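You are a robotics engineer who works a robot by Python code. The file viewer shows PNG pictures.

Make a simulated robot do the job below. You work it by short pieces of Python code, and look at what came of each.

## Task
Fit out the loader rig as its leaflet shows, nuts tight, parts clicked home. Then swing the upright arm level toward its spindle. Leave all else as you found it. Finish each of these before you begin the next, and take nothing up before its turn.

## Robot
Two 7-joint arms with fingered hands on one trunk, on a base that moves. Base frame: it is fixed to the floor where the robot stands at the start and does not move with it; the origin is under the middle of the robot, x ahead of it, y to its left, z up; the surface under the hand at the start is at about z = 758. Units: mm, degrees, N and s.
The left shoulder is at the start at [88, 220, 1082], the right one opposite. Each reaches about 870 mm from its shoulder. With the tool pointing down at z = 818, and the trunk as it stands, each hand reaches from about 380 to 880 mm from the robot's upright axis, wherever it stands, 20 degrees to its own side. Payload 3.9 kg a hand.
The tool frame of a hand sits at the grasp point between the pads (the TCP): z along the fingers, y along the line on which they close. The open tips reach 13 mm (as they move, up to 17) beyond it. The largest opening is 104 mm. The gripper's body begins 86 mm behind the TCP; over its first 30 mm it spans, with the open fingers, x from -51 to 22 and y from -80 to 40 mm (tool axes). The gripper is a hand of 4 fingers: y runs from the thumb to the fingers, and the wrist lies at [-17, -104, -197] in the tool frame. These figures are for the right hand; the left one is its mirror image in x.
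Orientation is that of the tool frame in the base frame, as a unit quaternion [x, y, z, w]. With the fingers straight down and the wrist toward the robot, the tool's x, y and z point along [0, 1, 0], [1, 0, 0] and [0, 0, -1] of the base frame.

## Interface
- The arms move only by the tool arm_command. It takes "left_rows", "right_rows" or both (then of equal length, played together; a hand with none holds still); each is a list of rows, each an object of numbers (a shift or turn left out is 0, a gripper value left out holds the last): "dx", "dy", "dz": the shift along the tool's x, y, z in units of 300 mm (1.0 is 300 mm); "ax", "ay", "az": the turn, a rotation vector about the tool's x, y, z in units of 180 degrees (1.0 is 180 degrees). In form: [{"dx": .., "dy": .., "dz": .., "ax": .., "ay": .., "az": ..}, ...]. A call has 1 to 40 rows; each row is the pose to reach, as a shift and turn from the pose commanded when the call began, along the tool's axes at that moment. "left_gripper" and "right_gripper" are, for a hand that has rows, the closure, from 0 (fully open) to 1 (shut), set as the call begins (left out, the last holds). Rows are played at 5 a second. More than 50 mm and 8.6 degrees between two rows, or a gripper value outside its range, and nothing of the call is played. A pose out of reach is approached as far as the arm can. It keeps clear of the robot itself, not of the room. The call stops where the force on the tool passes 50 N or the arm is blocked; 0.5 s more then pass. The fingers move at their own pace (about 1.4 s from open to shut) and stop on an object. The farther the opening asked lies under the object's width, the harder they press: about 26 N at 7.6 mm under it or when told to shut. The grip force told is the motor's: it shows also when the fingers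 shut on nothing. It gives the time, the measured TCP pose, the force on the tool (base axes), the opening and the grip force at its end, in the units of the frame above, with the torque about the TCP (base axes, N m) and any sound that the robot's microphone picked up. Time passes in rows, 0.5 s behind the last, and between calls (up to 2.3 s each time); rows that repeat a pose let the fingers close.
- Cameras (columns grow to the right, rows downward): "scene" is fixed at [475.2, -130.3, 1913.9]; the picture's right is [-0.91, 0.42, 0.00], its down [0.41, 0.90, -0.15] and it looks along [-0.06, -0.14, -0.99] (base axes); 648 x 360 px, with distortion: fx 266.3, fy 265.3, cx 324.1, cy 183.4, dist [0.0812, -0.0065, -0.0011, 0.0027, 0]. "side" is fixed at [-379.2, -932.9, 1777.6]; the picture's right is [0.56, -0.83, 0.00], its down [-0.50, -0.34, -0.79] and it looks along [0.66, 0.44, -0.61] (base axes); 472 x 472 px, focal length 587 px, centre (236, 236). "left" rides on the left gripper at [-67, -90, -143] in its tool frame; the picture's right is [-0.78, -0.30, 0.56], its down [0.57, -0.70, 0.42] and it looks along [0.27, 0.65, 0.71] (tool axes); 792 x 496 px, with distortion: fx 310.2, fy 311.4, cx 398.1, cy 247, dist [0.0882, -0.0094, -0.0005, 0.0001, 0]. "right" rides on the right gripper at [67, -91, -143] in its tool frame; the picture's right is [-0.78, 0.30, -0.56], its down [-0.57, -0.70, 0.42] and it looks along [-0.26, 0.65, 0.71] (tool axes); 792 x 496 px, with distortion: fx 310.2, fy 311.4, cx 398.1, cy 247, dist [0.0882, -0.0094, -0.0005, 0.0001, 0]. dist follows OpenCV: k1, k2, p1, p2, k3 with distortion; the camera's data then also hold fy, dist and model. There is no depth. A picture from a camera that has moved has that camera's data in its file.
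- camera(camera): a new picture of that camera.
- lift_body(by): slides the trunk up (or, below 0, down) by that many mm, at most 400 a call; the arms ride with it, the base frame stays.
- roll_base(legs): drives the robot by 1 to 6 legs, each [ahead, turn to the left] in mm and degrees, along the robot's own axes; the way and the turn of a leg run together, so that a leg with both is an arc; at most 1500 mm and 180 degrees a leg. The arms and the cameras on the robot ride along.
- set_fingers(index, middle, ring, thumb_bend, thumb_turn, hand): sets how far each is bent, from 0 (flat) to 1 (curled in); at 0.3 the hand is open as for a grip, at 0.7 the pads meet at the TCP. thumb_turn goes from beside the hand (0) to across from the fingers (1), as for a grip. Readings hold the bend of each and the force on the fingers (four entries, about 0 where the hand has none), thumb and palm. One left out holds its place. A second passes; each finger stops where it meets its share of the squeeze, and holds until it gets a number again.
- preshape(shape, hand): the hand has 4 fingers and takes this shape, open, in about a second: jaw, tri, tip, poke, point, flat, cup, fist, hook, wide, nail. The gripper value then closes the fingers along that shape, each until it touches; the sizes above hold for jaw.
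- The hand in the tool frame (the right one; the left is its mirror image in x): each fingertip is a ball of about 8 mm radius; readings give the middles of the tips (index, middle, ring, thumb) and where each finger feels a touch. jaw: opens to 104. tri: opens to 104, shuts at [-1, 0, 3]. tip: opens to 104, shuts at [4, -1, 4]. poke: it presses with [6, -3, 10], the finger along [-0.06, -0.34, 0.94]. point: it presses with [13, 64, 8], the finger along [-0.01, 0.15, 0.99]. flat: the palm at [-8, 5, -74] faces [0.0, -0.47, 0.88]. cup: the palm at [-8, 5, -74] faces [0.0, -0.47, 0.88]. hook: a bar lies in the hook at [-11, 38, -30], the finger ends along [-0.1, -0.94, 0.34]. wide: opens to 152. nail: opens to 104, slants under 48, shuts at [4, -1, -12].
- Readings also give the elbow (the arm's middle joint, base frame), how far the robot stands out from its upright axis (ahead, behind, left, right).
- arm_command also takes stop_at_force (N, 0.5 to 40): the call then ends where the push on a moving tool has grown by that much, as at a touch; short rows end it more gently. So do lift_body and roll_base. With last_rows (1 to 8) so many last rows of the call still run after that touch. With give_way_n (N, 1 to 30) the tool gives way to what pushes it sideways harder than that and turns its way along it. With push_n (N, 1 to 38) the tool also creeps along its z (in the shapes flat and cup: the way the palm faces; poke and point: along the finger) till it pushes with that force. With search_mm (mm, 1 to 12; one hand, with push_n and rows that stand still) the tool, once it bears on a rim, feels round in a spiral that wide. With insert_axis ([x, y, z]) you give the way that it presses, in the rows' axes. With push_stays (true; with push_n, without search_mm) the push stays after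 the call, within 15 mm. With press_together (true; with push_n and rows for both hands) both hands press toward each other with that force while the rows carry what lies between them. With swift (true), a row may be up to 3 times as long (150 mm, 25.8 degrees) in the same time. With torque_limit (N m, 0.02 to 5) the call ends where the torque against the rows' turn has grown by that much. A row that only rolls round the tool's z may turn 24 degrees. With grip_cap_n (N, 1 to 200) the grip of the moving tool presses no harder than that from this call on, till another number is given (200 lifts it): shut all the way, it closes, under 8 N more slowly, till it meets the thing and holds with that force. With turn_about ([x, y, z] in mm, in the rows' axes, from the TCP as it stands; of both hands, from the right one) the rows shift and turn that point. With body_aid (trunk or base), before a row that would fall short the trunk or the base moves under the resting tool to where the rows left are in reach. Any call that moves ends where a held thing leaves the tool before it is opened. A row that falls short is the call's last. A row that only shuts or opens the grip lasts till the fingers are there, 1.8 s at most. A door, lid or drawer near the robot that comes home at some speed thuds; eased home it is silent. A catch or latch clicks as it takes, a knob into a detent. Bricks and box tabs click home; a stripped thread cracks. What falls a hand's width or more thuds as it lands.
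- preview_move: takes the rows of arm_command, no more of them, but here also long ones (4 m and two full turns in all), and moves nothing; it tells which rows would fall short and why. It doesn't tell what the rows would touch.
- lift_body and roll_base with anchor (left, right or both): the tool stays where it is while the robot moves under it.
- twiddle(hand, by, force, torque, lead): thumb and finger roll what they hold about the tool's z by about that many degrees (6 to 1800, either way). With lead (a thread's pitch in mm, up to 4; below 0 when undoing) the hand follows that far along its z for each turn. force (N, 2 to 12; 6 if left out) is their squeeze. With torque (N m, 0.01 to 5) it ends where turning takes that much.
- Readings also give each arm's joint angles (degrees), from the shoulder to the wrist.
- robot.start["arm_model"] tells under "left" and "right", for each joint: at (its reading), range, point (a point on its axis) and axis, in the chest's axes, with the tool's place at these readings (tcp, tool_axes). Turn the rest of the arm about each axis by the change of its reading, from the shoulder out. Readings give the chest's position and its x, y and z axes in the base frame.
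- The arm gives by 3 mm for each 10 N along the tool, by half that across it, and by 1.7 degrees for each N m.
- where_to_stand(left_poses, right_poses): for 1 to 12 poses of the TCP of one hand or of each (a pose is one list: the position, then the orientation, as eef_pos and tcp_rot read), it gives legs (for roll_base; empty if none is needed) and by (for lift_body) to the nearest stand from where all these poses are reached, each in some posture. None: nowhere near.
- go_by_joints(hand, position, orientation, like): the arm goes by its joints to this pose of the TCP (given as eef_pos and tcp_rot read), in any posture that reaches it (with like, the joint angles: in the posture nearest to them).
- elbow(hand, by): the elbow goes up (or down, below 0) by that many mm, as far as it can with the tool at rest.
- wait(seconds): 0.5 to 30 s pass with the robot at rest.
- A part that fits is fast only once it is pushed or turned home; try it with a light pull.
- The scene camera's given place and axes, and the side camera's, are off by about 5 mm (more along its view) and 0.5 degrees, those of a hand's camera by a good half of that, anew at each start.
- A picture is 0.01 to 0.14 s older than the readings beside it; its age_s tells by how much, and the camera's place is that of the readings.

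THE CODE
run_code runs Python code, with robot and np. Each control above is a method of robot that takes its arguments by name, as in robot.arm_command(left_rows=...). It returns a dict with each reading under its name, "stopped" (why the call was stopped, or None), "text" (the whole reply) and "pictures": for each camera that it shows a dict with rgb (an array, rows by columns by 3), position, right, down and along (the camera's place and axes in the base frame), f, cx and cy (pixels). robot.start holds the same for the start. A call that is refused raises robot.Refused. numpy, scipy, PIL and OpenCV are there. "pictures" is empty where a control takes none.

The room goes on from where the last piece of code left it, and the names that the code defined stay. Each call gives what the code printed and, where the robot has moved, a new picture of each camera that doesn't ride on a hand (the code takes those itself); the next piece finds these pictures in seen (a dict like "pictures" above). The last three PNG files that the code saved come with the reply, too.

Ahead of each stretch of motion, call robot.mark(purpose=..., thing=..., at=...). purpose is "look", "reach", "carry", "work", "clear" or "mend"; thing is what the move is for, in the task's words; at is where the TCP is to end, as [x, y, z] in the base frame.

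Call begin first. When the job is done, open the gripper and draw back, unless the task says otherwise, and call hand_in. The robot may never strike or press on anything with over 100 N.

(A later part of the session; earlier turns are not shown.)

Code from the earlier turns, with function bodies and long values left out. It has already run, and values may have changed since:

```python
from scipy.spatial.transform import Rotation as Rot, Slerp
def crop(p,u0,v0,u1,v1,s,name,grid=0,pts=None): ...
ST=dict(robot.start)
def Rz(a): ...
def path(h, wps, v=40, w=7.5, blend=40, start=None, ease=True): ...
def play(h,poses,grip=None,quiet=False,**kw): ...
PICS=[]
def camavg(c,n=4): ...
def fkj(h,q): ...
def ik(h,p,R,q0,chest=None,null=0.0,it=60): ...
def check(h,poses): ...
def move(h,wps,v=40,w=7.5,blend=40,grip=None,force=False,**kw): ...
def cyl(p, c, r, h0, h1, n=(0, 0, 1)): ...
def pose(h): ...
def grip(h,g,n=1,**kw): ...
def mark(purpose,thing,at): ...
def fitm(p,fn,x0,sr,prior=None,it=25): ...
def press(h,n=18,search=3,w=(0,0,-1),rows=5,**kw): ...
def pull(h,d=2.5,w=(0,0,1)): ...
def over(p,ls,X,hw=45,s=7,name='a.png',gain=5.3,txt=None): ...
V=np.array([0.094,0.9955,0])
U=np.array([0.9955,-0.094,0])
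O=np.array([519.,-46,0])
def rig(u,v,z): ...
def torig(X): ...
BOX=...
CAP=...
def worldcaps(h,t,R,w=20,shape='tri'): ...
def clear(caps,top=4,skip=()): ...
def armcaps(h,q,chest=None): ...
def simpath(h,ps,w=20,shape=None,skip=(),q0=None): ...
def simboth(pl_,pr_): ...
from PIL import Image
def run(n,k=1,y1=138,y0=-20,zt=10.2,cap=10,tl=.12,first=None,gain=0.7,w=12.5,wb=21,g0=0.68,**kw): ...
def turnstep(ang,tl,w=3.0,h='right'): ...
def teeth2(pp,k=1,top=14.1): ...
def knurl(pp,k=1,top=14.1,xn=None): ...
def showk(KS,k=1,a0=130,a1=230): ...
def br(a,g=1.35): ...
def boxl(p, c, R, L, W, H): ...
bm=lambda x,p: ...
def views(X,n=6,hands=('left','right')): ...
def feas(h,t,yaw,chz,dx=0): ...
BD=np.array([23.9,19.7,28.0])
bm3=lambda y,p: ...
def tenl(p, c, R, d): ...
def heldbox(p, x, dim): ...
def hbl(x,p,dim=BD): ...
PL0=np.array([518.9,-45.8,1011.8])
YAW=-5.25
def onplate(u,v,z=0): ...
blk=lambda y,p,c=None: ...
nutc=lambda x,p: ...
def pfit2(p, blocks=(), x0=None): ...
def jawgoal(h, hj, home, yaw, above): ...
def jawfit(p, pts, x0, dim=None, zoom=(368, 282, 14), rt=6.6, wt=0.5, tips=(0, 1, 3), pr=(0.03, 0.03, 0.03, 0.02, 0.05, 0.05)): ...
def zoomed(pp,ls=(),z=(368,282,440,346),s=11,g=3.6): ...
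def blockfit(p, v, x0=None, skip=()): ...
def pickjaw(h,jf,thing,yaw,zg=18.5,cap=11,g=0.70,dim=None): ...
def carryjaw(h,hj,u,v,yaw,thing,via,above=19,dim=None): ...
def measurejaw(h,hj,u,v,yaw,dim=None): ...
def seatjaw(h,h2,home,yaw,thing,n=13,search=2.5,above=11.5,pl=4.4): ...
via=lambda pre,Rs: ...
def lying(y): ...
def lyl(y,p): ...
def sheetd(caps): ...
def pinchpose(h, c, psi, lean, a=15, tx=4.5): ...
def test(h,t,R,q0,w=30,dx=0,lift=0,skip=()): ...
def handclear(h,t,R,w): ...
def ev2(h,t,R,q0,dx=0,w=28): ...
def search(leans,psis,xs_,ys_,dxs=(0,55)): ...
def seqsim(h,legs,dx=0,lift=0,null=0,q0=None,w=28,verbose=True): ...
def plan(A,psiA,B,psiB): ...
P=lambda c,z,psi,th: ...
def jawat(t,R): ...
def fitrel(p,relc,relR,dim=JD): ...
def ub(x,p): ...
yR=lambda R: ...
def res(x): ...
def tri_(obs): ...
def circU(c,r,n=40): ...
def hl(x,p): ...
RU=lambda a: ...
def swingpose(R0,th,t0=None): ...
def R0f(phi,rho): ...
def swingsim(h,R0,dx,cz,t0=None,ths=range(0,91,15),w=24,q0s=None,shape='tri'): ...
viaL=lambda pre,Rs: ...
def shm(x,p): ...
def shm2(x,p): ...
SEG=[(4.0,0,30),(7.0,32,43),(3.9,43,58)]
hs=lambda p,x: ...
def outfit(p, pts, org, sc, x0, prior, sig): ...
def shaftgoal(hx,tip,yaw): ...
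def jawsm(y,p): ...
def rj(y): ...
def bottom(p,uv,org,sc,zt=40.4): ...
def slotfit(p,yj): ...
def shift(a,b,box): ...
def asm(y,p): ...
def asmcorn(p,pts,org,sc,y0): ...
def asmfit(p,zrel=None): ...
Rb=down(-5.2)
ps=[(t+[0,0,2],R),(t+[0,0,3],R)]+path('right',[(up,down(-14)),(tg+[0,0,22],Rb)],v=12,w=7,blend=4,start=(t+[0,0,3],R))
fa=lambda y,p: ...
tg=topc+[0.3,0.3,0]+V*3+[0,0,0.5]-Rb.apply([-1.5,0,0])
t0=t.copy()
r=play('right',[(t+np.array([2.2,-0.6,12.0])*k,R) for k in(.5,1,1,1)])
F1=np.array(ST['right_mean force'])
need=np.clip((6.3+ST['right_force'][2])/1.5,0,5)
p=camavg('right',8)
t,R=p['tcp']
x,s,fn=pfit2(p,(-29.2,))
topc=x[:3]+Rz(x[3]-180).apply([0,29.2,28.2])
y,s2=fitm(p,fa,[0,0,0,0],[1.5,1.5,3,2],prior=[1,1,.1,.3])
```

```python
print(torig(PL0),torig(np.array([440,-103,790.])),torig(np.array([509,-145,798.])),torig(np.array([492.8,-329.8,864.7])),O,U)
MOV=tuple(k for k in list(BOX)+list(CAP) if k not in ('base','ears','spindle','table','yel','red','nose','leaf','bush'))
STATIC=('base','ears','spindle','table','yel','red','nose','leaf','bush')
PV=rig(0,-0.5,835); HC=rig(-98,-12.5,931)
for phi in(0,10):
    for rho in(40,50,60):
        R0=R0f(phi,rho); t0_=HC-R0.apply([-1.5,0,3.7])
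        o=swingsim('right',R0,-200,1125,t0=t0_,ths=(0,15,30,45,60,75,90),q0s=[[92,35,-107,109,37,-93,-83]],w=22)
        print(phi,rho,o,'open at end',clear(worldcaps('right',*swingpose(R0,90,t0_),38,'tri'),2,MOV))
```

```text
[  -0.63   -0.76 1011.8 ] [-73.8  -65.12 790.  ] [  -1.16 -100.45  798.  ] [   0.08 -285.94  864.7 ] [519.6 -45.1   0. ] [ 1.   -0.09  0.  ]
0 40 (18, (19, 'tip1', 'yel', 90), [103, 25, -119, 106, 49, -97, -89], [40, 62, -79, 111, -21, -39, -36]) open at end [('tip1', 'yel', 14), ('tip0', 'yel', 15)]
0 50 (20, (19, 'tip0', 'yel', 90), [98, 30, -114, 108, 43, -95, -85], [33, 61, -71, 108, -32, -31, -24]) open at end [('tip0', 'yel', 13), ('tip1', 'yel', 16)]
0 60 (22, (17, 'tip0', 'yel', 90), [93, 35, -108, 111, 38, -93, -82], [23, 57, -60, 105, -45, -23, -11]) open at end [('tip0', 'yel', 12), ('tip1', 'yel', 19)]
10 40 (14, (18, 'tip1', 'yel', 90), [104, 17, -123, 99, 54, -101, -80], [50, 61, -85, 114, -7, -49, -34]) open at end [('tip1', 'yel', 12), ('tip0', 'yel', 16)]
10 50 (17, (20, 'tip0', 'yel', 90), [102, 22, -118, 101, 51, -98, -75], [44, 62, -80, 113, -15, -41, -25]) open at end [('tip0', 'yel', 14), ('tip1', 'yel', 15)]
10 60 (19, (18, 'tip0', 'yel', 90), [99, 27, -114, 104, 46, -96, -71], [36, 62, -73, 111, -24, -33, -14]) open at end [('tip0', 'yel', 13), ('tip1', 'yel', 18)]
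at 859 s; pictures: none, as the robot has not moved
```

```python
R0=R0f(0,50); tH=HC-R0.apply([-1.5,0,3.7]); preH=tH-U*45
t,R=pose('right'); sl=Slerp([0,1],Rot.concatenate([R,R0])); print(np.degrees((R.inv()*R0).magnitude()))
tA=t+[-1.5,0,-4.6]
wps=[(tA+[0,0,90],R),(np.array([425,-32,1125.]),sl(0.3)),(np.array([352,-40,1010.]),sl(0.8)),(preH,R0)]
ps=path('right',wps,v=32,w=8,blend=30,start=(tA,R)); print(len(ps))
q=np.array(ST['right_joint angles'])
for i,(tt,RR) in enumerate(ps):
    q,e,_=ik('right',tt,RR,q,null=1,it=16); print(i,np.round(tt),np.round(q).astype(int).tolist(),round(e),clear(armcaps('right',q)+worldcaps('right',tt,RR,61,'tri'),1))
simboth([pose('left')],ps); print(check('right',ps))
```

```text
152.3053453387999
24
0 [ 522.  -10. 1053.] [90, 33, -67, 74, 60, -81, 65] 0 [('f2', 'collar', 7)]
1 [ 522.  -10. 1084.] [94, 33, -68, 72, 63, -82, 63] 0 [('tip1', 'g2', 15)]
2 [ 521.  -10. 1112.] [98, 33, -68, 70, 67, -83, 62] 0 [('tip1', 'shaft', 26)]
3 [ 512.  -12. 1126.] [98, 36, -69, 75, 67, -83, 68] 0 [('tip1', 'shaft', 25)]
4 [ 496.  -16. 1127.] [97, 42, -69, 84, 66, -83, 80] 0 [('tip0', 'shaft', 19)]
5 [ 480.  -20. 1126.] [96, 47, -69, 93, 65, -82, 91] 0 [('tip0', 'shaft', 18)]
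6 [ 464.  -23. 1126.] [95, 51, -70, 101, 63, -82, 103] 0 [('tip0', 'shaft', 26)]
7 [ 447.  -27. 1126.] [94, 55, -70, 108, 60, -83, 114] 0 [('tip0', 'shaft', 40)]
8 [ 432.  -30. 1124.] [92, 58, -70, 115, 57, -84, 124] 0 [('tip0', 'shaft', 55)]
9 [ 420.  -32. 1117.] [89, 59, -69, 120, 53, -85, 135] 0 [('tip1', 'w2', 61)]
10 [ 413.  -33. 1106.] [85, 59, -68, 123, 47, -88, 144] 0 [('tip0', 'w2', 61)]
11 [ 405.  -34. 1094.] [79, 57, -66, 126, 40, -92, 152] 0 [('tip1', 'nutN', 57)]
12 [ 398.  -35. 1083.] [72, 53, -62, 127, 32, -98, 158] 0 [('tip1', 'nutN', 52)]
13 [ 391.  -36. 1071.] [62, 46, -57, 127, 21, -104, 161] 0 [('tip1', 'nutN', 51)]
14 [ 383.  -37. 1059.] [52, 35, -52, 126, 6, -109, 159] 0 [('tip0', 'nutN', 52)]
15 [ 376.  -37. 1048.] [41, 22, -47, 123, -12, -109, 153] 0 [('tip0', 'nutN', 57)]
16 [ 369.  -38. 1036.] [30, 8, -43, 119, -31, -105, 148] 0 [('tip0', 'bar', 64)]
17 [ 361.  -39. 1024.] [20, -4, -41, 116, -45, -97, 148] 0 [('tip1', 'handle', 67)]
18 [ 356.  -40. 1012.] [13, -10, -41, 113, -54, -92, 153] 0 [('tip1', 'handle', 60)]
19 [356. -41. 995.] [9, -14, -41, 110, -60, -88, 162] 0 [('tip1', 'handle', 49)]
20 [361. -42. 975.] [7, -16, -40, 106, -64, -85, 172] 0 [('tip1', 'handle', 37)]
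21 [366. -43. 956.] [-1, -23, -37, 100, -74, -75, 172] 34 [('tip1', 'handle', 31)]
22 [370. -44. 939.] [-1, -23, -35, 96, -77, -74, 172] 73 [('tip1', 'handle', 34)]
23 [372. -45. 932.] [-1, -23, -34, 94, -77, -74, 172] 88 [('tip3', 'handle', 36)]
between arms 176 at 0 of 24
PREVIEW right hand would fall short: row 21, 22, 23, 24 (row 21: the arm would meet the robot's body; short by 9.0 mm and 3.0 degrees; another posture of the arm reaches the last pose; with body_aid the robot looks for a place from which the rows are in reach)
False
at 859 s; pictures: scene, side
```

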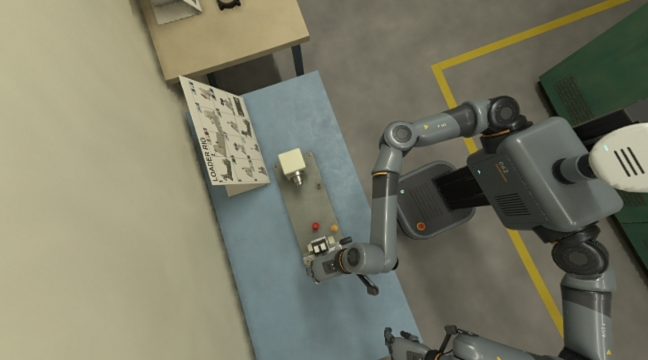

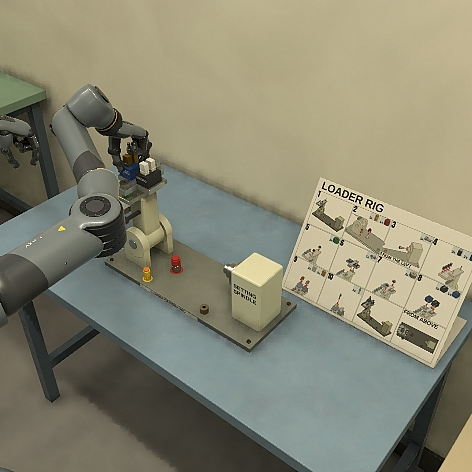

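```python
ch=np.array(ST['chest position']); qa,_,_=ik('right',tA+[0,0,90],R,ST['right_joint angles'],null=1,it=30); qb,e,_=ik('right',preH,R0,[98,30,-114,108,43,-95,-85],null=1,it=50); print(qa,qb,e)
for k in np.linspace(0,1,7):
    pp,Rr,_,_=fkj('right',qa+(qb-qa)*k); print(round(k,2),np.round(pp+ch),np.round(Rr[:,2],2),np.round(Rr[:,1],2))
Rq=lambda k: Rot.from_matrix(fkj('right',qa+(qb-qa)*k)[1])
wps=[(tA+[0,0,92],R),(np.array([470,-25,1135.]),Rq(.15)),(np.array([405,-40,1100.]),Rq(.4)),(np.array([365,-45,1010.]),Rq(.7)),(preH,R0)]
ps=path('right',wps,v=32,w=8.3,blend=30,start=(tA,R)); print(len(ps))
q=np.array(ST['right_joint angles'])
for i,(tt,RR) in enumerate(ps):
    q,e,_=ik('right',tt,RR,q,null=1,it=16); print(i,np.round(tt),np.round(q).astype(int).tolist(),round(e),clear(armcaps('right',q)+worldcaps('right',tt,RR,61,'tri'),1))
simboth([pose('left')],ps); print(check('right',ps))
```

```text
[100.08  32.63 -69.14  67.37  68.59 -83.14  60.83] [ 107.22   26.62 -119.23  116.34   51.4   -95.06  -74.87] 2.7065661374002567e-13
0.0 [ 522.  -10. 1128.] [-0.01  0.   -1.  ] [ 1.   -0.09 -0.01]
0.17 [ 491.   -8. 1087.] [ 0.05 -0.44 -0.9 ] [ 0.95  0.3  -0.09]
0.33 [ 465.  -15. 1053.] [ 0.23 -0.75 -0.62] [ 0.76  0.54 -0.37]
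0.5 [ 444.  -23. 1025.] [ 0.48 -0.83 -0.29] [ 0.48  0.52 -0.7 ]
0.67 [424. -30. 998.] [ 0.73 -0.69 -0.02] [ 0.21  0.24 -0.95]
0.83 [401. -35. 968.] [ 0.91 -0.4   0.09] [ 0.01 -0.2  -0.98]
1.0 [372. -45. 932.] [ 1.   -0.09 -0.  ] [-0.06 -0.64 -0.77]
30
0 [ 522.  -10. 1053.] [90, 33, -67, 74, 60, -81, 65] 0 [('f2', 'collar', 7)]
1 [ 522.  -10. 1085.] [94, 33, -68, 72, 63, -82, 63] 0 [('tip1', 'g2', 15)]
2 [ 521.  -10. 1114.] [98, 33, -68, 69, 67, -83, 62] 0 [('tip1', 'shaft', 27)]
3 [ 514.  -12. 1129.] [101, 33, -70, 69, 69, -84, 58] 0 [('tip1', 'shaft', 29)]
4 [ 501.  -16. 1132.] [103, 35, -73, 72, 71, -85, 53] 0 [('tip0', 'shaft', 22)]
5 [ 488.  -20. 1133.] [105, 36, -76, 76, 72, -86, 48] 0 [('tip0', 'shaft', 18)]
6 [ 475.  -24. 1134.] [107, 38, -78, 80, 73, -86, 43] 0 [('tip0', 'shaft', 19)]
7 [ 464.  -26. 1131.] [109, 39, -81, 83, 74, -86, 38] 0 [('tip0', 'shaft', 22)]
8 [ 453.  -29. 1126.] [110, 39, -84, 86, 75, -86, 33] 0 [('tip1', 'shaft', 27)]
9 [ 443.  -31. 1121.] [112, 39, -86, 88, 75, -87, 28] 0 [('tip1', 'shaft', 32)]
10 [ 433.  -33. 1115.] [113, 40, -89, 92, 75, -87, 24] 0 [('tip1', 'shaft', 40)]
11 [ 423.  -36. 1110.] [115, 40, -91, 95, 75, -87, 19] 0 [('tip1', 'g1', 48)]
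12 [ 413.  -38. 1105.] [116, 40, -93, 98, 75, -87, 15] 0 [('tip0', 'nutN', 51)]
13 [ 405.  -40. 1097.] [117, 40, -95, 101, 74, -87, 10] 0 [('tip0', 'nutN', 47)]
14 [ 399.  -41. 1087.] [117, 39, -97, 103, 74, -88, 5] 0 [('tip0', 'nutN', 43)]
15 [ 394.  -41. 1075.] [118, 38, -99, 105, 73, -88, 1] 0 [('tip1', 'nutN', 37)]
16 [ 389.  -42. 1063.] [118, 37, -101, 107, 72, -88, -4] 0 [('tip1', 'nutN', 36)]
17 [ 383.  -43. 1052.] [118, 36, -103, 109, 71, -88, -9] 0 [('tip1', 'nutN', 41)]
18 [ 378.  -43. 1040.] [118, 35, -105, 111, 70, -88, -13] 0 [('tip1', 'bar', 47)]
19 [ 373.  -44. 1028.] [118, 34, -107, 113, 68, -89, -18] 0 [('tip0', 'handle', 52)]
20 [ 368.  -45. 1017.] [118, 33, -109, 115, 67, -89, -22] 0 [('tip1', 'handle', 45)]
21 [ 366.  -45. 1006.] [117, 31, -111, 116, 65, -89, -27] 0 [('tip1', 'handle', 36)]
22 [366. -45. 995.] [117, 30, -113, 116, 64, -89, -33] 0 [('tip1', 'handle', 29)]
23 [367. -45. 985.] [116, 29, -115, 116, 63, -90, -39] 0 [('tip1', 'handle', 23)]
24 [368. -45. 975.] [116, 27, -116, 116, 62, -90, -45] 0 [('tip1', 'handle', 21)]
25 [369. -45. 965.] [115, 26, -118, 116, 61, -90, -52] 0 [('tip1', 'handle', 21)]
26 [370. -45. 954.] [114, 25, -120, 116, 59, -90, -58] 0 [('tip1', 'handle', 24)]
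27 [371. -45. 944.] [114, 25, -121, 116, 58, -90, -64] 0 [('tip1', 'handle', 29)]
28 [372. -45. 936.] [113, 24, -122, 117, 56, -91, -70] 0 [('tip1', 'handle', 34)]
29 [372. -45. 932.] [112, 24, -122, 117, 55, -91, -72] 0 [('tip3', 'handle', 36)]
between arms 106 at 17 of 30
PREVIEW right hand would fall short: row 26, 27, 28, 29, 30 (row 26: the arm would meet the robot's body; short by 1.0 mm and 45.0 degrees; another posture of the arm reaches the last pose; with body_aid the robot looks for a place from which the rows are in reach)
False
at 859 s; pictures: scene, side
```

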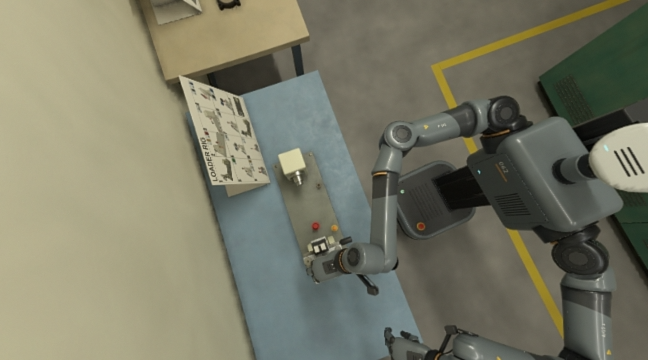

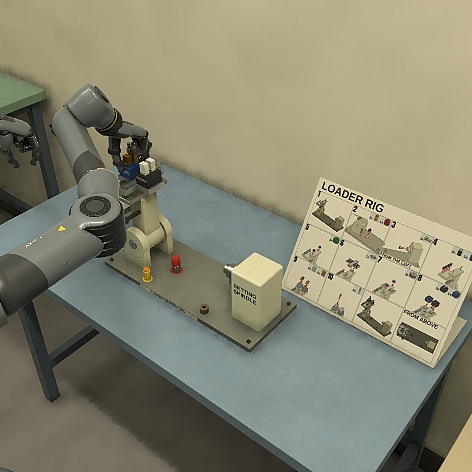

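```python
def torows(h,poses,base=None):
    p0,R0_=base if base is not None else pose(h); rows=[]; prev=np.zeros(3)
    for p_,R_ in poses:
        d=R0_.inv().apply(np.array(p_,float)-p0)/300; a=(R0_.inv()*R_).as_rotvec()/np.pi; n=np.linalg.norm(a)
        if n>0.5 and np.linalg.norm(a-a/n*2-prev)<np.linalg.norm(a-prev): a=a-a/n*2
        prev=a; rows.append(dict(dx=float(d[0]),dy=float(d[1]),dz=float(d[2]),ax=float(a[0]),ay=float(a[1]),az=float(a[2])))
    return rows
print(robot.preview_move(right_rows=torows('right',ps))['text'][:400])
allp=ps[1::2]+[(tH,R0)]+[swingpose(R0,th,tH) for th in range(6,91,6)]
tE,RE=swingpose(R0,90,tH); allp+=[(tE-U*60,RE),(tE-U*90+[0,0,60],RE)]
print(len(allp),robot.preview_move(right_rows=torows('right',allp))['text'][:600])
```

```text
every row is in reach
right fingertips at the last pose, as now bent (base frame): [[374.0, -71.0, 919.0], [376.0, -55.0, 906.0], [312.0, -13.0, 920.0], [377.0, -26.0, 959.0]]
33 every row is in reach
right fingertips at the last pose, as now bent (base frame): [[326.0, -108.0, 860.0], [327.0, -95.0, 875.0], [258.0, -103.0, 911.0], [321.0, -147.0, 904.0]]
at 859 s; pictures: scene, side
```

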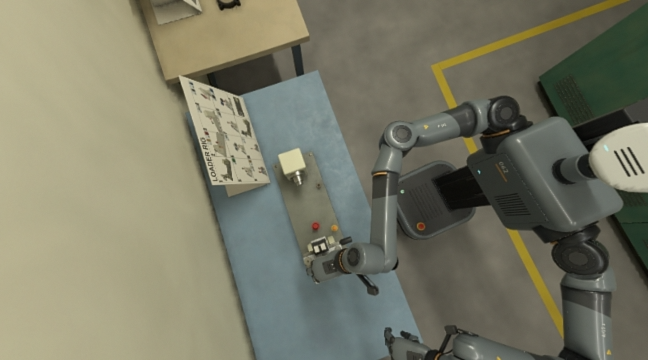

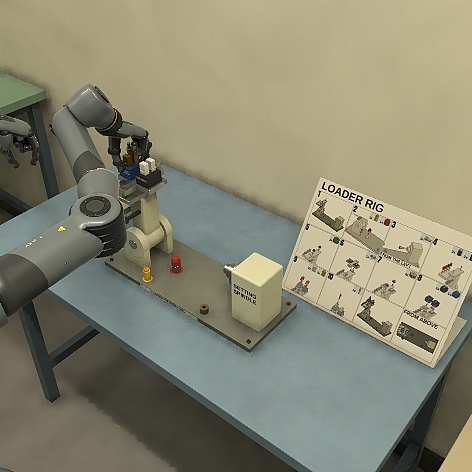

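```python
t,R=pose('right'); mark('clear','blue block',np.array([470,-25,1135.]))
ps=[(t+[-1.5,0,-3],R),(t+[-1.5,0,-3],R),(t+[-1.5,0,6],R)]+path('right',[(t+[-1.5,0,87],R),(np.array([470,-25,1135.]),Rq(.15))],v=30,w=8.3,blend=25,start=(t+[-1.5,0,6],R))
simpath('right',ps[2:],61,'tri'); assert check('right',ps)
r=play('right',ps,grip=0.42)
p=camavg('right',8); t,R=p['tcp']
Image.fromarray(np.clip(p['rgb'].astype(float)**0.75*4.2,0,255).astype(np.uint8)).save('b.png')
x,s,fn=pfit2(p,(29.2,-29.2)); print(x,s); topc=x[:3]+Rz(x[3]-180).apply([0,29.2,28.2])
over(p,fa([0,0,0,0],p)+fn(x,p),onplate(0,10,20),hw=(105,90),s=5.5,gain=4.4)
```

```text
sim right 9 rows [(5, 'tip0', 'blue', 0), (5, 'tip1', 'blue', 0), (10, 'f2', 'shaft', 1)] margin 29 [109, 39, -81, 81, 74, -85, 42]
right pos [ 469.    -25.6  1138.38] z [0.051, -0.397, -0.916] yaw 15.7 F [0.6, 0.3, 0.2] w 61.0 gf 0.1 t 861.2
[ 516.77  -43.1  1013.6   174.65] 11.482929555185587
at 861 s; pictures: scene, side, b.png, a.png
```

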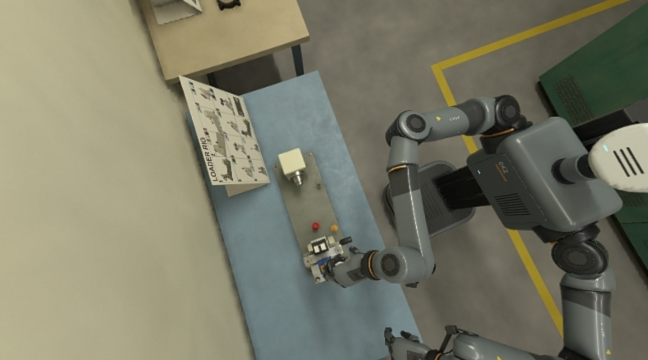

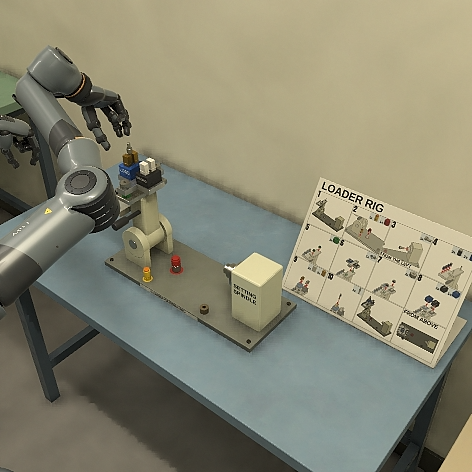

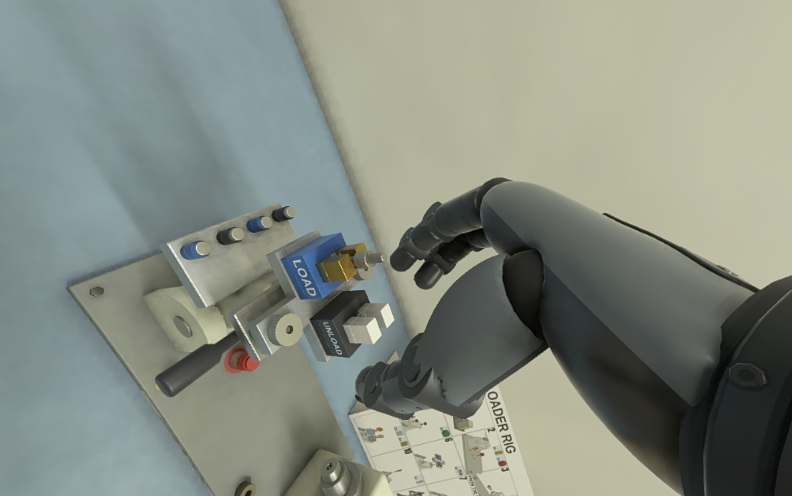

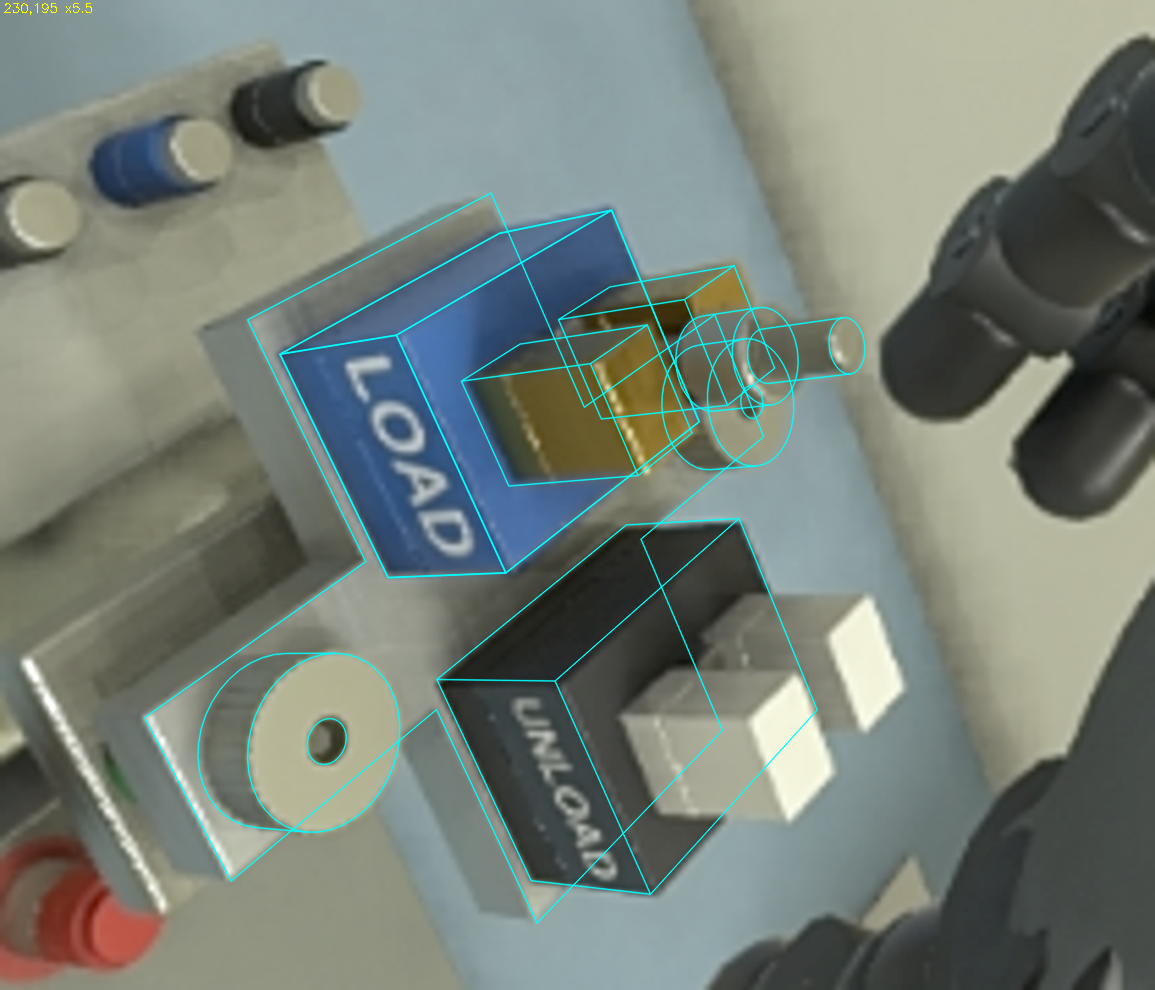

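```python
pH1=p
wps=[(np.array([405,-40,1100.]),Rq(.4)),(np.array([365,-45,1010.]),Rq(.7)),(preH,R0)]
ps=path('right',wps,v=32,w=8.2,blend=30); print(len(ps)); simpath('right',ps,50,'tri')
mark('reach','handle of the upright arm',tH)
r=move('right',wps,v=32,w=8.2,blend=30,grip=0.57)
p=camavg('right',8); t,R=p['tcp']; pH2=p
Image.fromarray(np.clip(p['rgb'].astype(float)**0.75*4.2,0,255).astype(np.uint8)).save('b.png')
over(pH1,[],rig(-70,-8,880),hw=(70,70),s=7,gain=4.4)
```

```text
24
sim right 24 rows [(21, 'tip1', 'handle', 19), (29, 'tip0', 'shaft', 0), (31, 'tip0', 'handle', 19)] margin 23 [111, 25, -122, 117, 54, -92, -73]
right pos [370.72 -46.09 933.  ] z [0.995, -0.096, -0.004] yaw -95.7 F [-0.2, 0.3, 0.3] w 44.3 gf 0.2 t 866.3
  q [108.0, 27.0, -119.0, 117.0, 52.0, -95.0, -75.0]
at 866 s; pictures: scene, side, b.png, a.png
```

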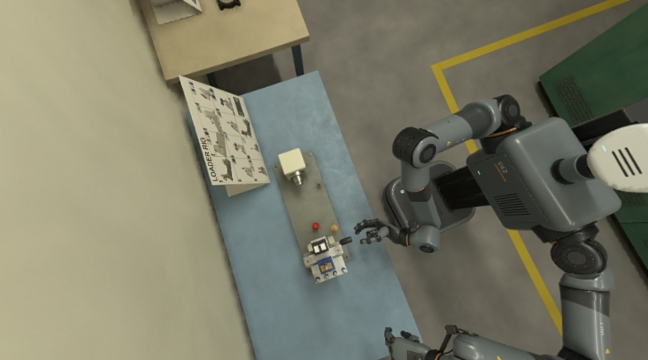

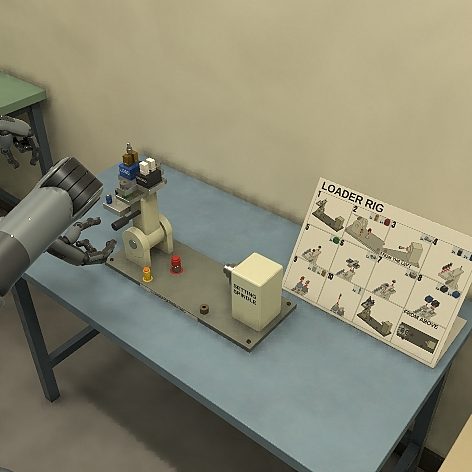

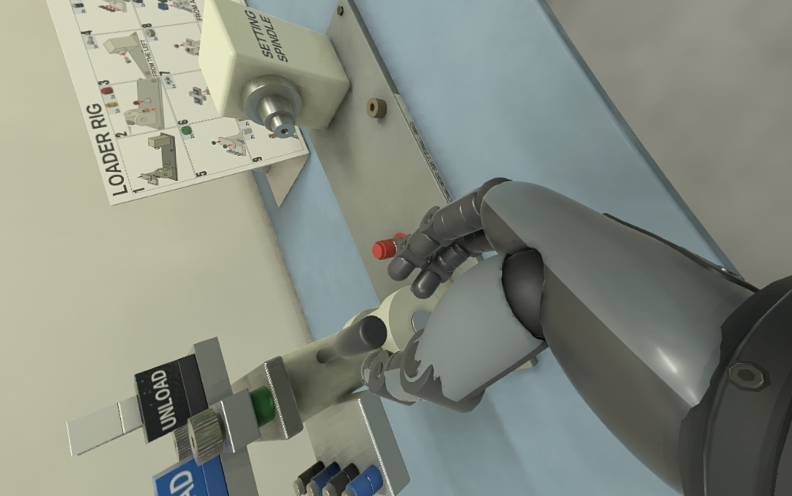

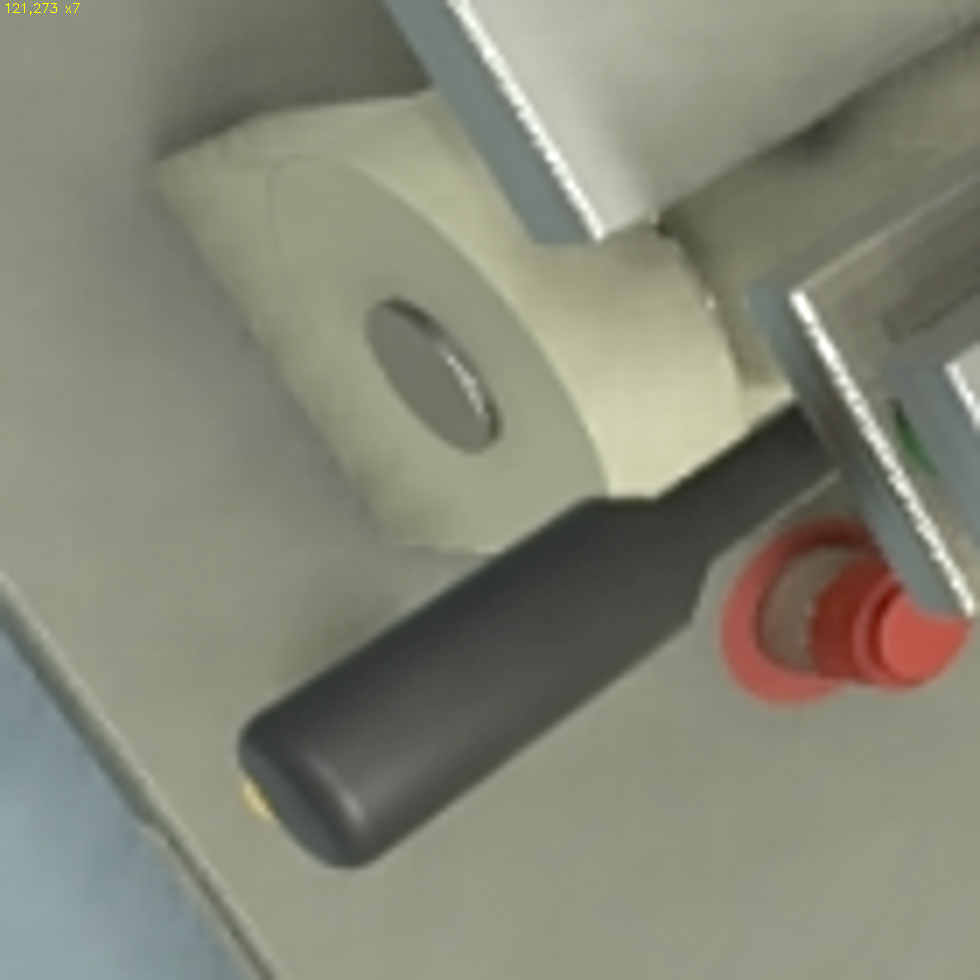

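```python
X,e=tri_([(pH1['i'],(121+430/7-.5,273+378/7-.5)),(18,(309,189)),(pH2['i'],(423,322))]); print('pivot',torig(X),e); Xp=torig(X)
X,e=tri_([(pH1['i'],(121+295/7-.5,273+803/7-.5)),(pH2['i'],(372,332))]); print('handle end',torig(X),e); Xh=torig(X)
pm=lambda x,p: [circU(rig(x[0],x[1],x[2]),x[3])]
xp,s=fitm([pH1,PICS[18]],pm,[*Xp,12],[5,4,5,2],it=20); print(xp,s)
hm=lambda x,p: cyl(p,rig(x[0],x[1],x[2]),x[3],0,38,U)
xh,s=fitm([pH1,pH2],hm,[*Xh,10.5],[3,3,3,1],it=20); print(xh,s)
ims=[over(q_,pm(xp,q_)+hm(xh,q_),rig(-80,-8,890),hw=(62,55),s=5,gain=4.4,name=None) for q_ in(pH1,pH2)]+[over(PICS[18],pm(xp,PICS[18]),rig(-50,0,835),hw=(62,55),s=5,gain=4.4,name=None)]
Image.fromarray(np.hstack(ims)).save('a.png')
x,s,fn=pfit2(pH1,(29.2,-29.2)); print('frame offset pH1',x[:3]-PL0)
```

```text
pivot [-55.31  -0.71 834.22] [ 0.9  0.8 -0.1 -0.   0.7  0.6]
handle end [-114.02  -11.68  932.34] [0.5 0.5 0.5 0.4]
[-56.44  -0.73 834.62  14.22] 11.40470579609081
[-113.05  -12.49  929.48   10.3 ] 12.726835187466966
frame offset pH1 [-2.13  2.7   1.8 ]
at 866 s; pictures: a.png
```

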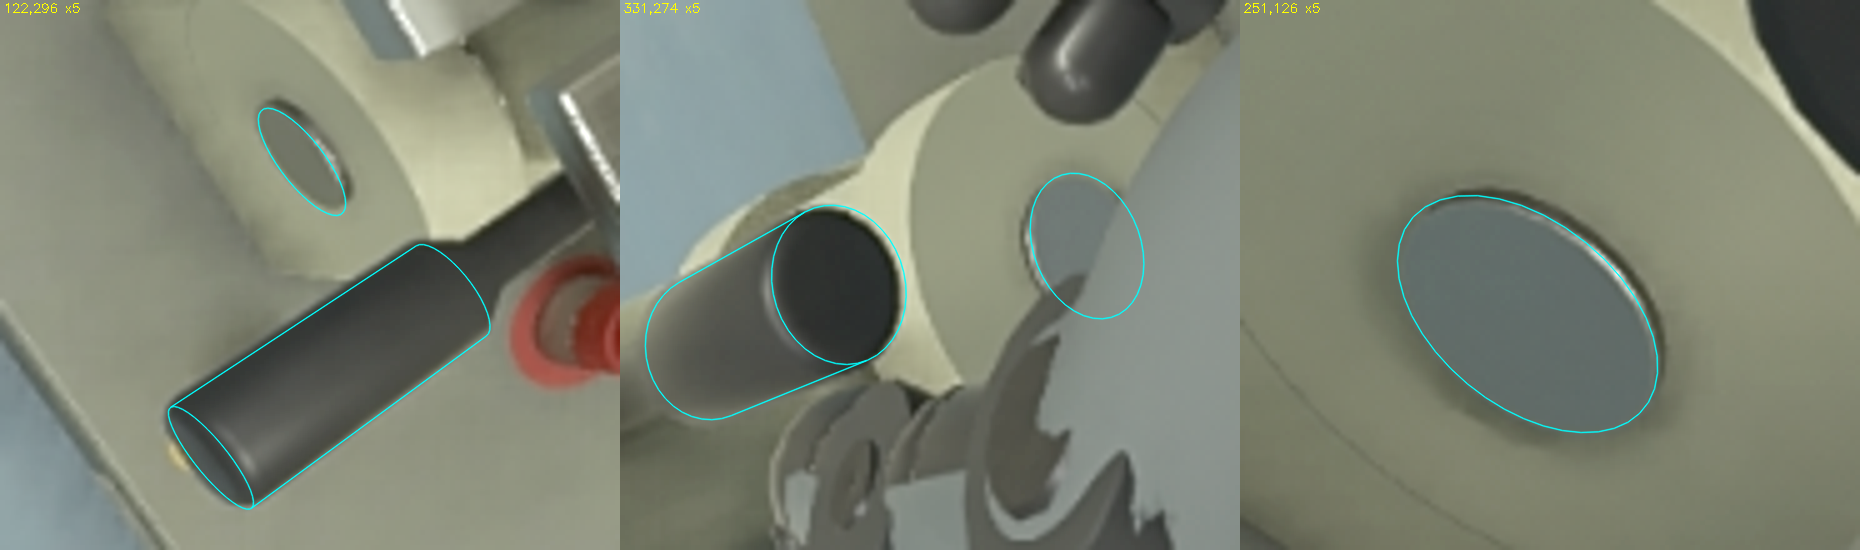

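```python
PV=rig(0,-0.7,834.6); HC=rig(-96,-12.5,929.6); tH=HC-R0.apply([-1.5,0.3,3.7])
r=move('right',[(tH-U*25,R0),(tH,R0)],v=14,w=3,blend=6,grip=0.6)
p=camavg('right',8); t,R=p['tcp']
xh2,s=fitm(p,lambda x,p: cyl(p,rig(x[0],x[1],x[2]),10.3,0,38,U),xh[:3],[2,3,3],prior=[1.5,.2,.2],it=20); print(xh2,s,'handle in tool',R.inv().apply(rig(torig(t)[0]+3.7,xh2[1],xh2[2])-t),p['tips'])
over(p,hm([*xh2,10.3],p),HC,hw=(62,55),s=7,gain=4.4)
```

```text
right pos [418.94 -48.15 929.7 ] z [0.995, -0.1, -0.004] yaw -96.0 F [1.3, -0.4, -0.2] w 41.8 gf 0.1 t 867.8
  q [106.0, 27.0, -120.0, 108.0, 50.0, -90.0, -80.0]
[-113.02  -10.91  928.79] 11.644093132061633 handle in tool [-1.81 -0.36  3.71] [[  9.   29.5   3.7]
 [-10.8  28.2   4.5]
 [-30.1  -7.  -54.2]
 [ -0.1 -29.3   3.4]]
at 868 s; pictures: scene, side, a.png
```

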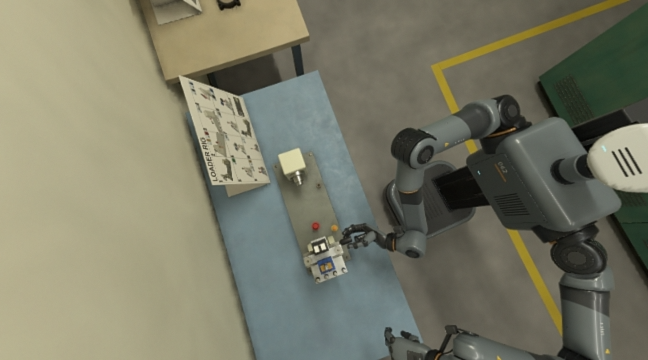

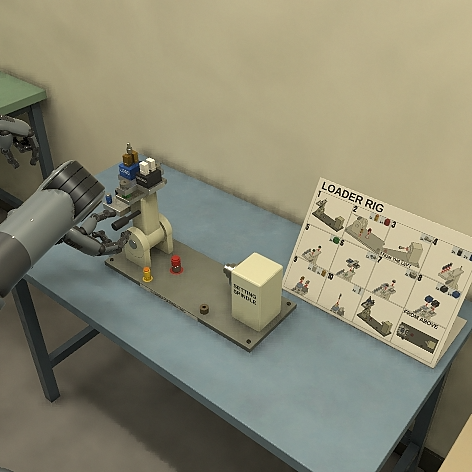

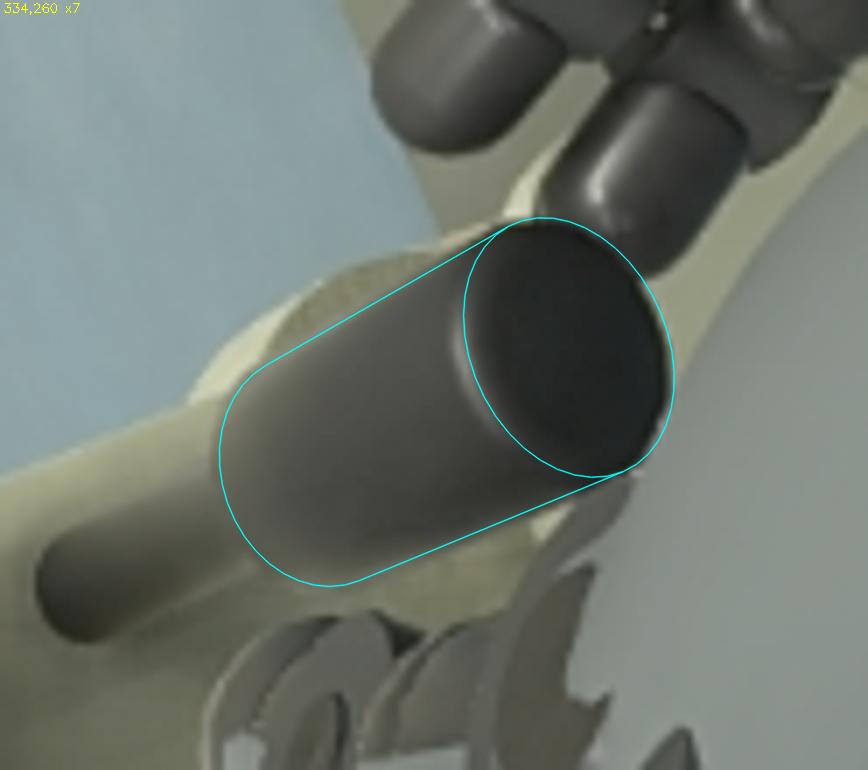

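```python
r=grip('right',1.0,n=2,grip_cap_n=28); print(ST['right_touch'])
tG,RG=pose('right'); PVg=PV+(rig(0,xh2[1],xh2[2])-rig(0,-12.5,929.5))*0.7
arc=lambda th,t0=None,R0_=None: (PVg+RU(th).apply((tG if t0 is None else t0)-PVg),RU(th)*(RG if R0_ is None else R0_))
mark('work','upright arm',arc(90)[0])
r=play('right',[arc(a) for a in(2,4.5,7,9.5,12,14.5)],stop_at_force=24)
def state():
    p=camavg('right',6); t,R=p['tcp']; a=torig(t)-torig(PVg); a0=torig(tG)-torig(PVg); th=np.degrees(np.arctan2(-a[1],a[2])-np.arctan2(-a0[1],a0[2]))
    F=np.array(ST['right_force']); rad=np.array([0,0,1.])*a[2]+V*a[1]; rad/=np.linalg.norm(rad); tan=np.cross(U,rad)
    print('angle %.1f hand turn %.1f radius %.1f (%.1f) Ft %.1f Fr %.1f Fu %.1f'%(th,np.degrees((R*RG.inv()).as_rotvec()@U),np.hypot(*a[1:]),np.hypot(*a0[1:]),F@tan,F@rad,F@U),ST['right_moment'],ST['right_finger forces'],ST['right_touch'])
    Image.fromarray(np.clip(p['rgb'].astype(float)**0.75*4.2,0,255).astype(np.uint8)).save('b.png'); return p,th
p,th=state()
```

```text
right pos [419.58 -48.62 931.67] z [0.995, -0.101, -0.004] yaw -96.1 F [1.6, -0.4, 3.2] w 11.7 gf 26.0 t 869.9
  tips [[8.7, 13.4, 4.1], [-10.9, 12.8, 3.8], [-29.9, -6.1, -60.4], [0.2, -15.6, 1.9]] ff [12.3, 11.9, 0.0, 0.1, 24.3, 0.0]
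[[4.9, 10.1, 4.4], [-7.7, 9.3, 4.7], None, [-0.4, -10.3, 1.7]]
right pos [417.37 -56.19 930.36] z [0.997, -0.073, 0.006] yaw -93.5 F [0.9, 5.6, 3.5] w 9.2 gf 25.9 t 871.9
  > stopped in row 6 (right hand): the force on the tool changed by as much as was asked; the commanded pose now lies on the row's line, as far along as the tool got
angle 4.6 hand turn 14.1 radius 98.5 (98.5) Ft -6.3 Fr 2.2 Fu 0.4 [0.0, 0.01, -0.02] [9.5, 13.7, 0.0, 0.2, 24.4, 0.0] [[2.1, 1.7, -0.3], [-10.0, 8.0, 3.1], None, [-7.3, -14.2, 2.9]]
at 872 s; pictures: scene, side, b.png
```

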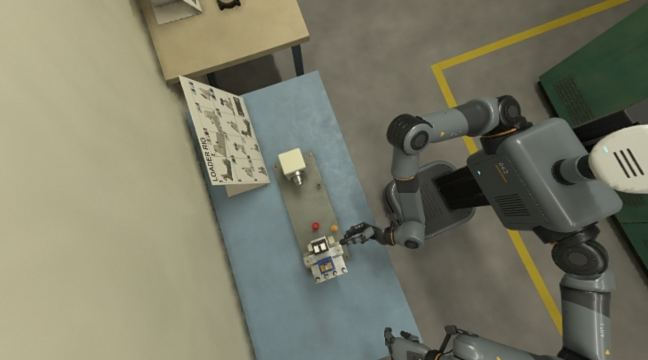

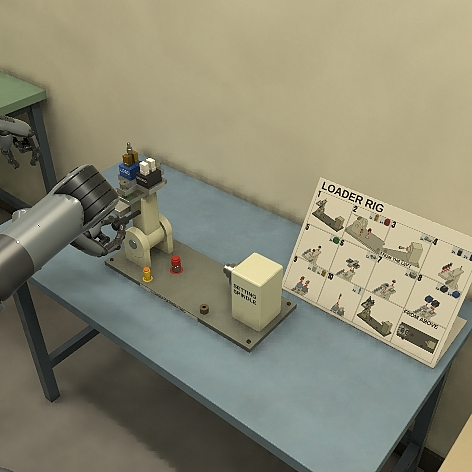

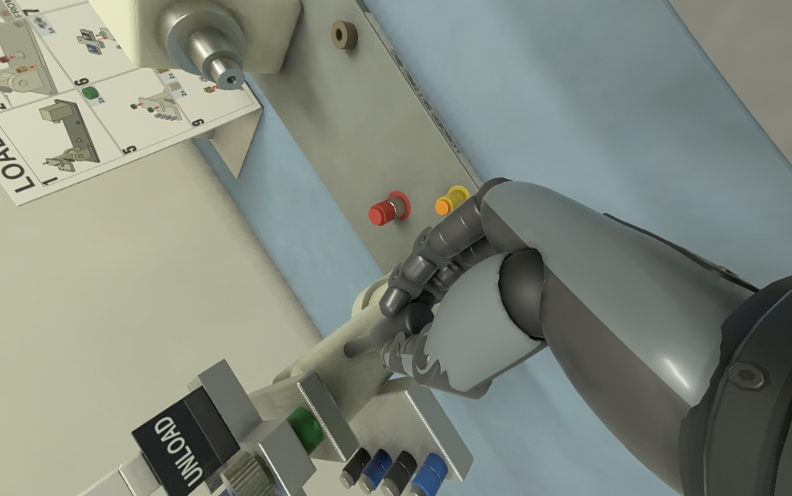

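```python
pH4=p; t,R=p['tcp']
def movm(x,p):
    Rk=RU(x[0]); o=np.array(x[1:4]); Rp=Rk*Rz(YAW); f=lambda X: PV+Rk.apply(X-PV)+o
    ls=boxl(p,f(onplate(0,-29.2,0.3)),Rp,*BD)+boxl(p,f(rig(0,0,977)),Rp,66,23,8)+boxl(p,f(rig(0,56.5,912)),Rp,60,36.5,17)
    ls+=cyl(p,f(onplate(-52,0,0)),12,0,14,Rk.apply([0,0,1]))
    return ls
stat=lambda o,p: cyl(p,np.array([509,-145,765.])+o,10.5,12,36)+cyl(p,np.array([424.6,-297.5,765])+o,11.2,0,15.3)
ims=[]
for q_ in(pH2,PICS[pH2['i']+1],pH4):
    x,s=fitm(q_,lambda x,p: movm(x,p)+stat(np.array(x[1:4]),p),[1,0,0,0],[4,3,3,3],prior=[0,.6,.6,.6],it=25); print(x,s)
    a=over(q_,movm(x,q_)+stat(np.array(x[1:4]),q_),rig(-30,-20,930),hw=(190,170),s=1.7,gain=4.4,name=None); ims.append(a)
Image.fromarray(np.hstack(ims)).save('a.png')
a=crop(PICS[4]['rgb'],0,0,420,160,4,None); Image.fromarray(np.clip(a.astype(float)**0.8*3.3,0,255).astype(np.uint8)).save('c.png')
over(p,[],t,hw=(60,50),s=8,gain=4.8,name='b.png')
```

```text
[-0.33  0.72 -0.9  -0.23] 10.352043970230508
[-0.5  -0.08 -0.09 -0.42] 9.638257803700432
[-0.39 -0.42 -0.33  0.83] 7.9320278316092665
at 872 s; pictures: a.png, c.png, b.png
```

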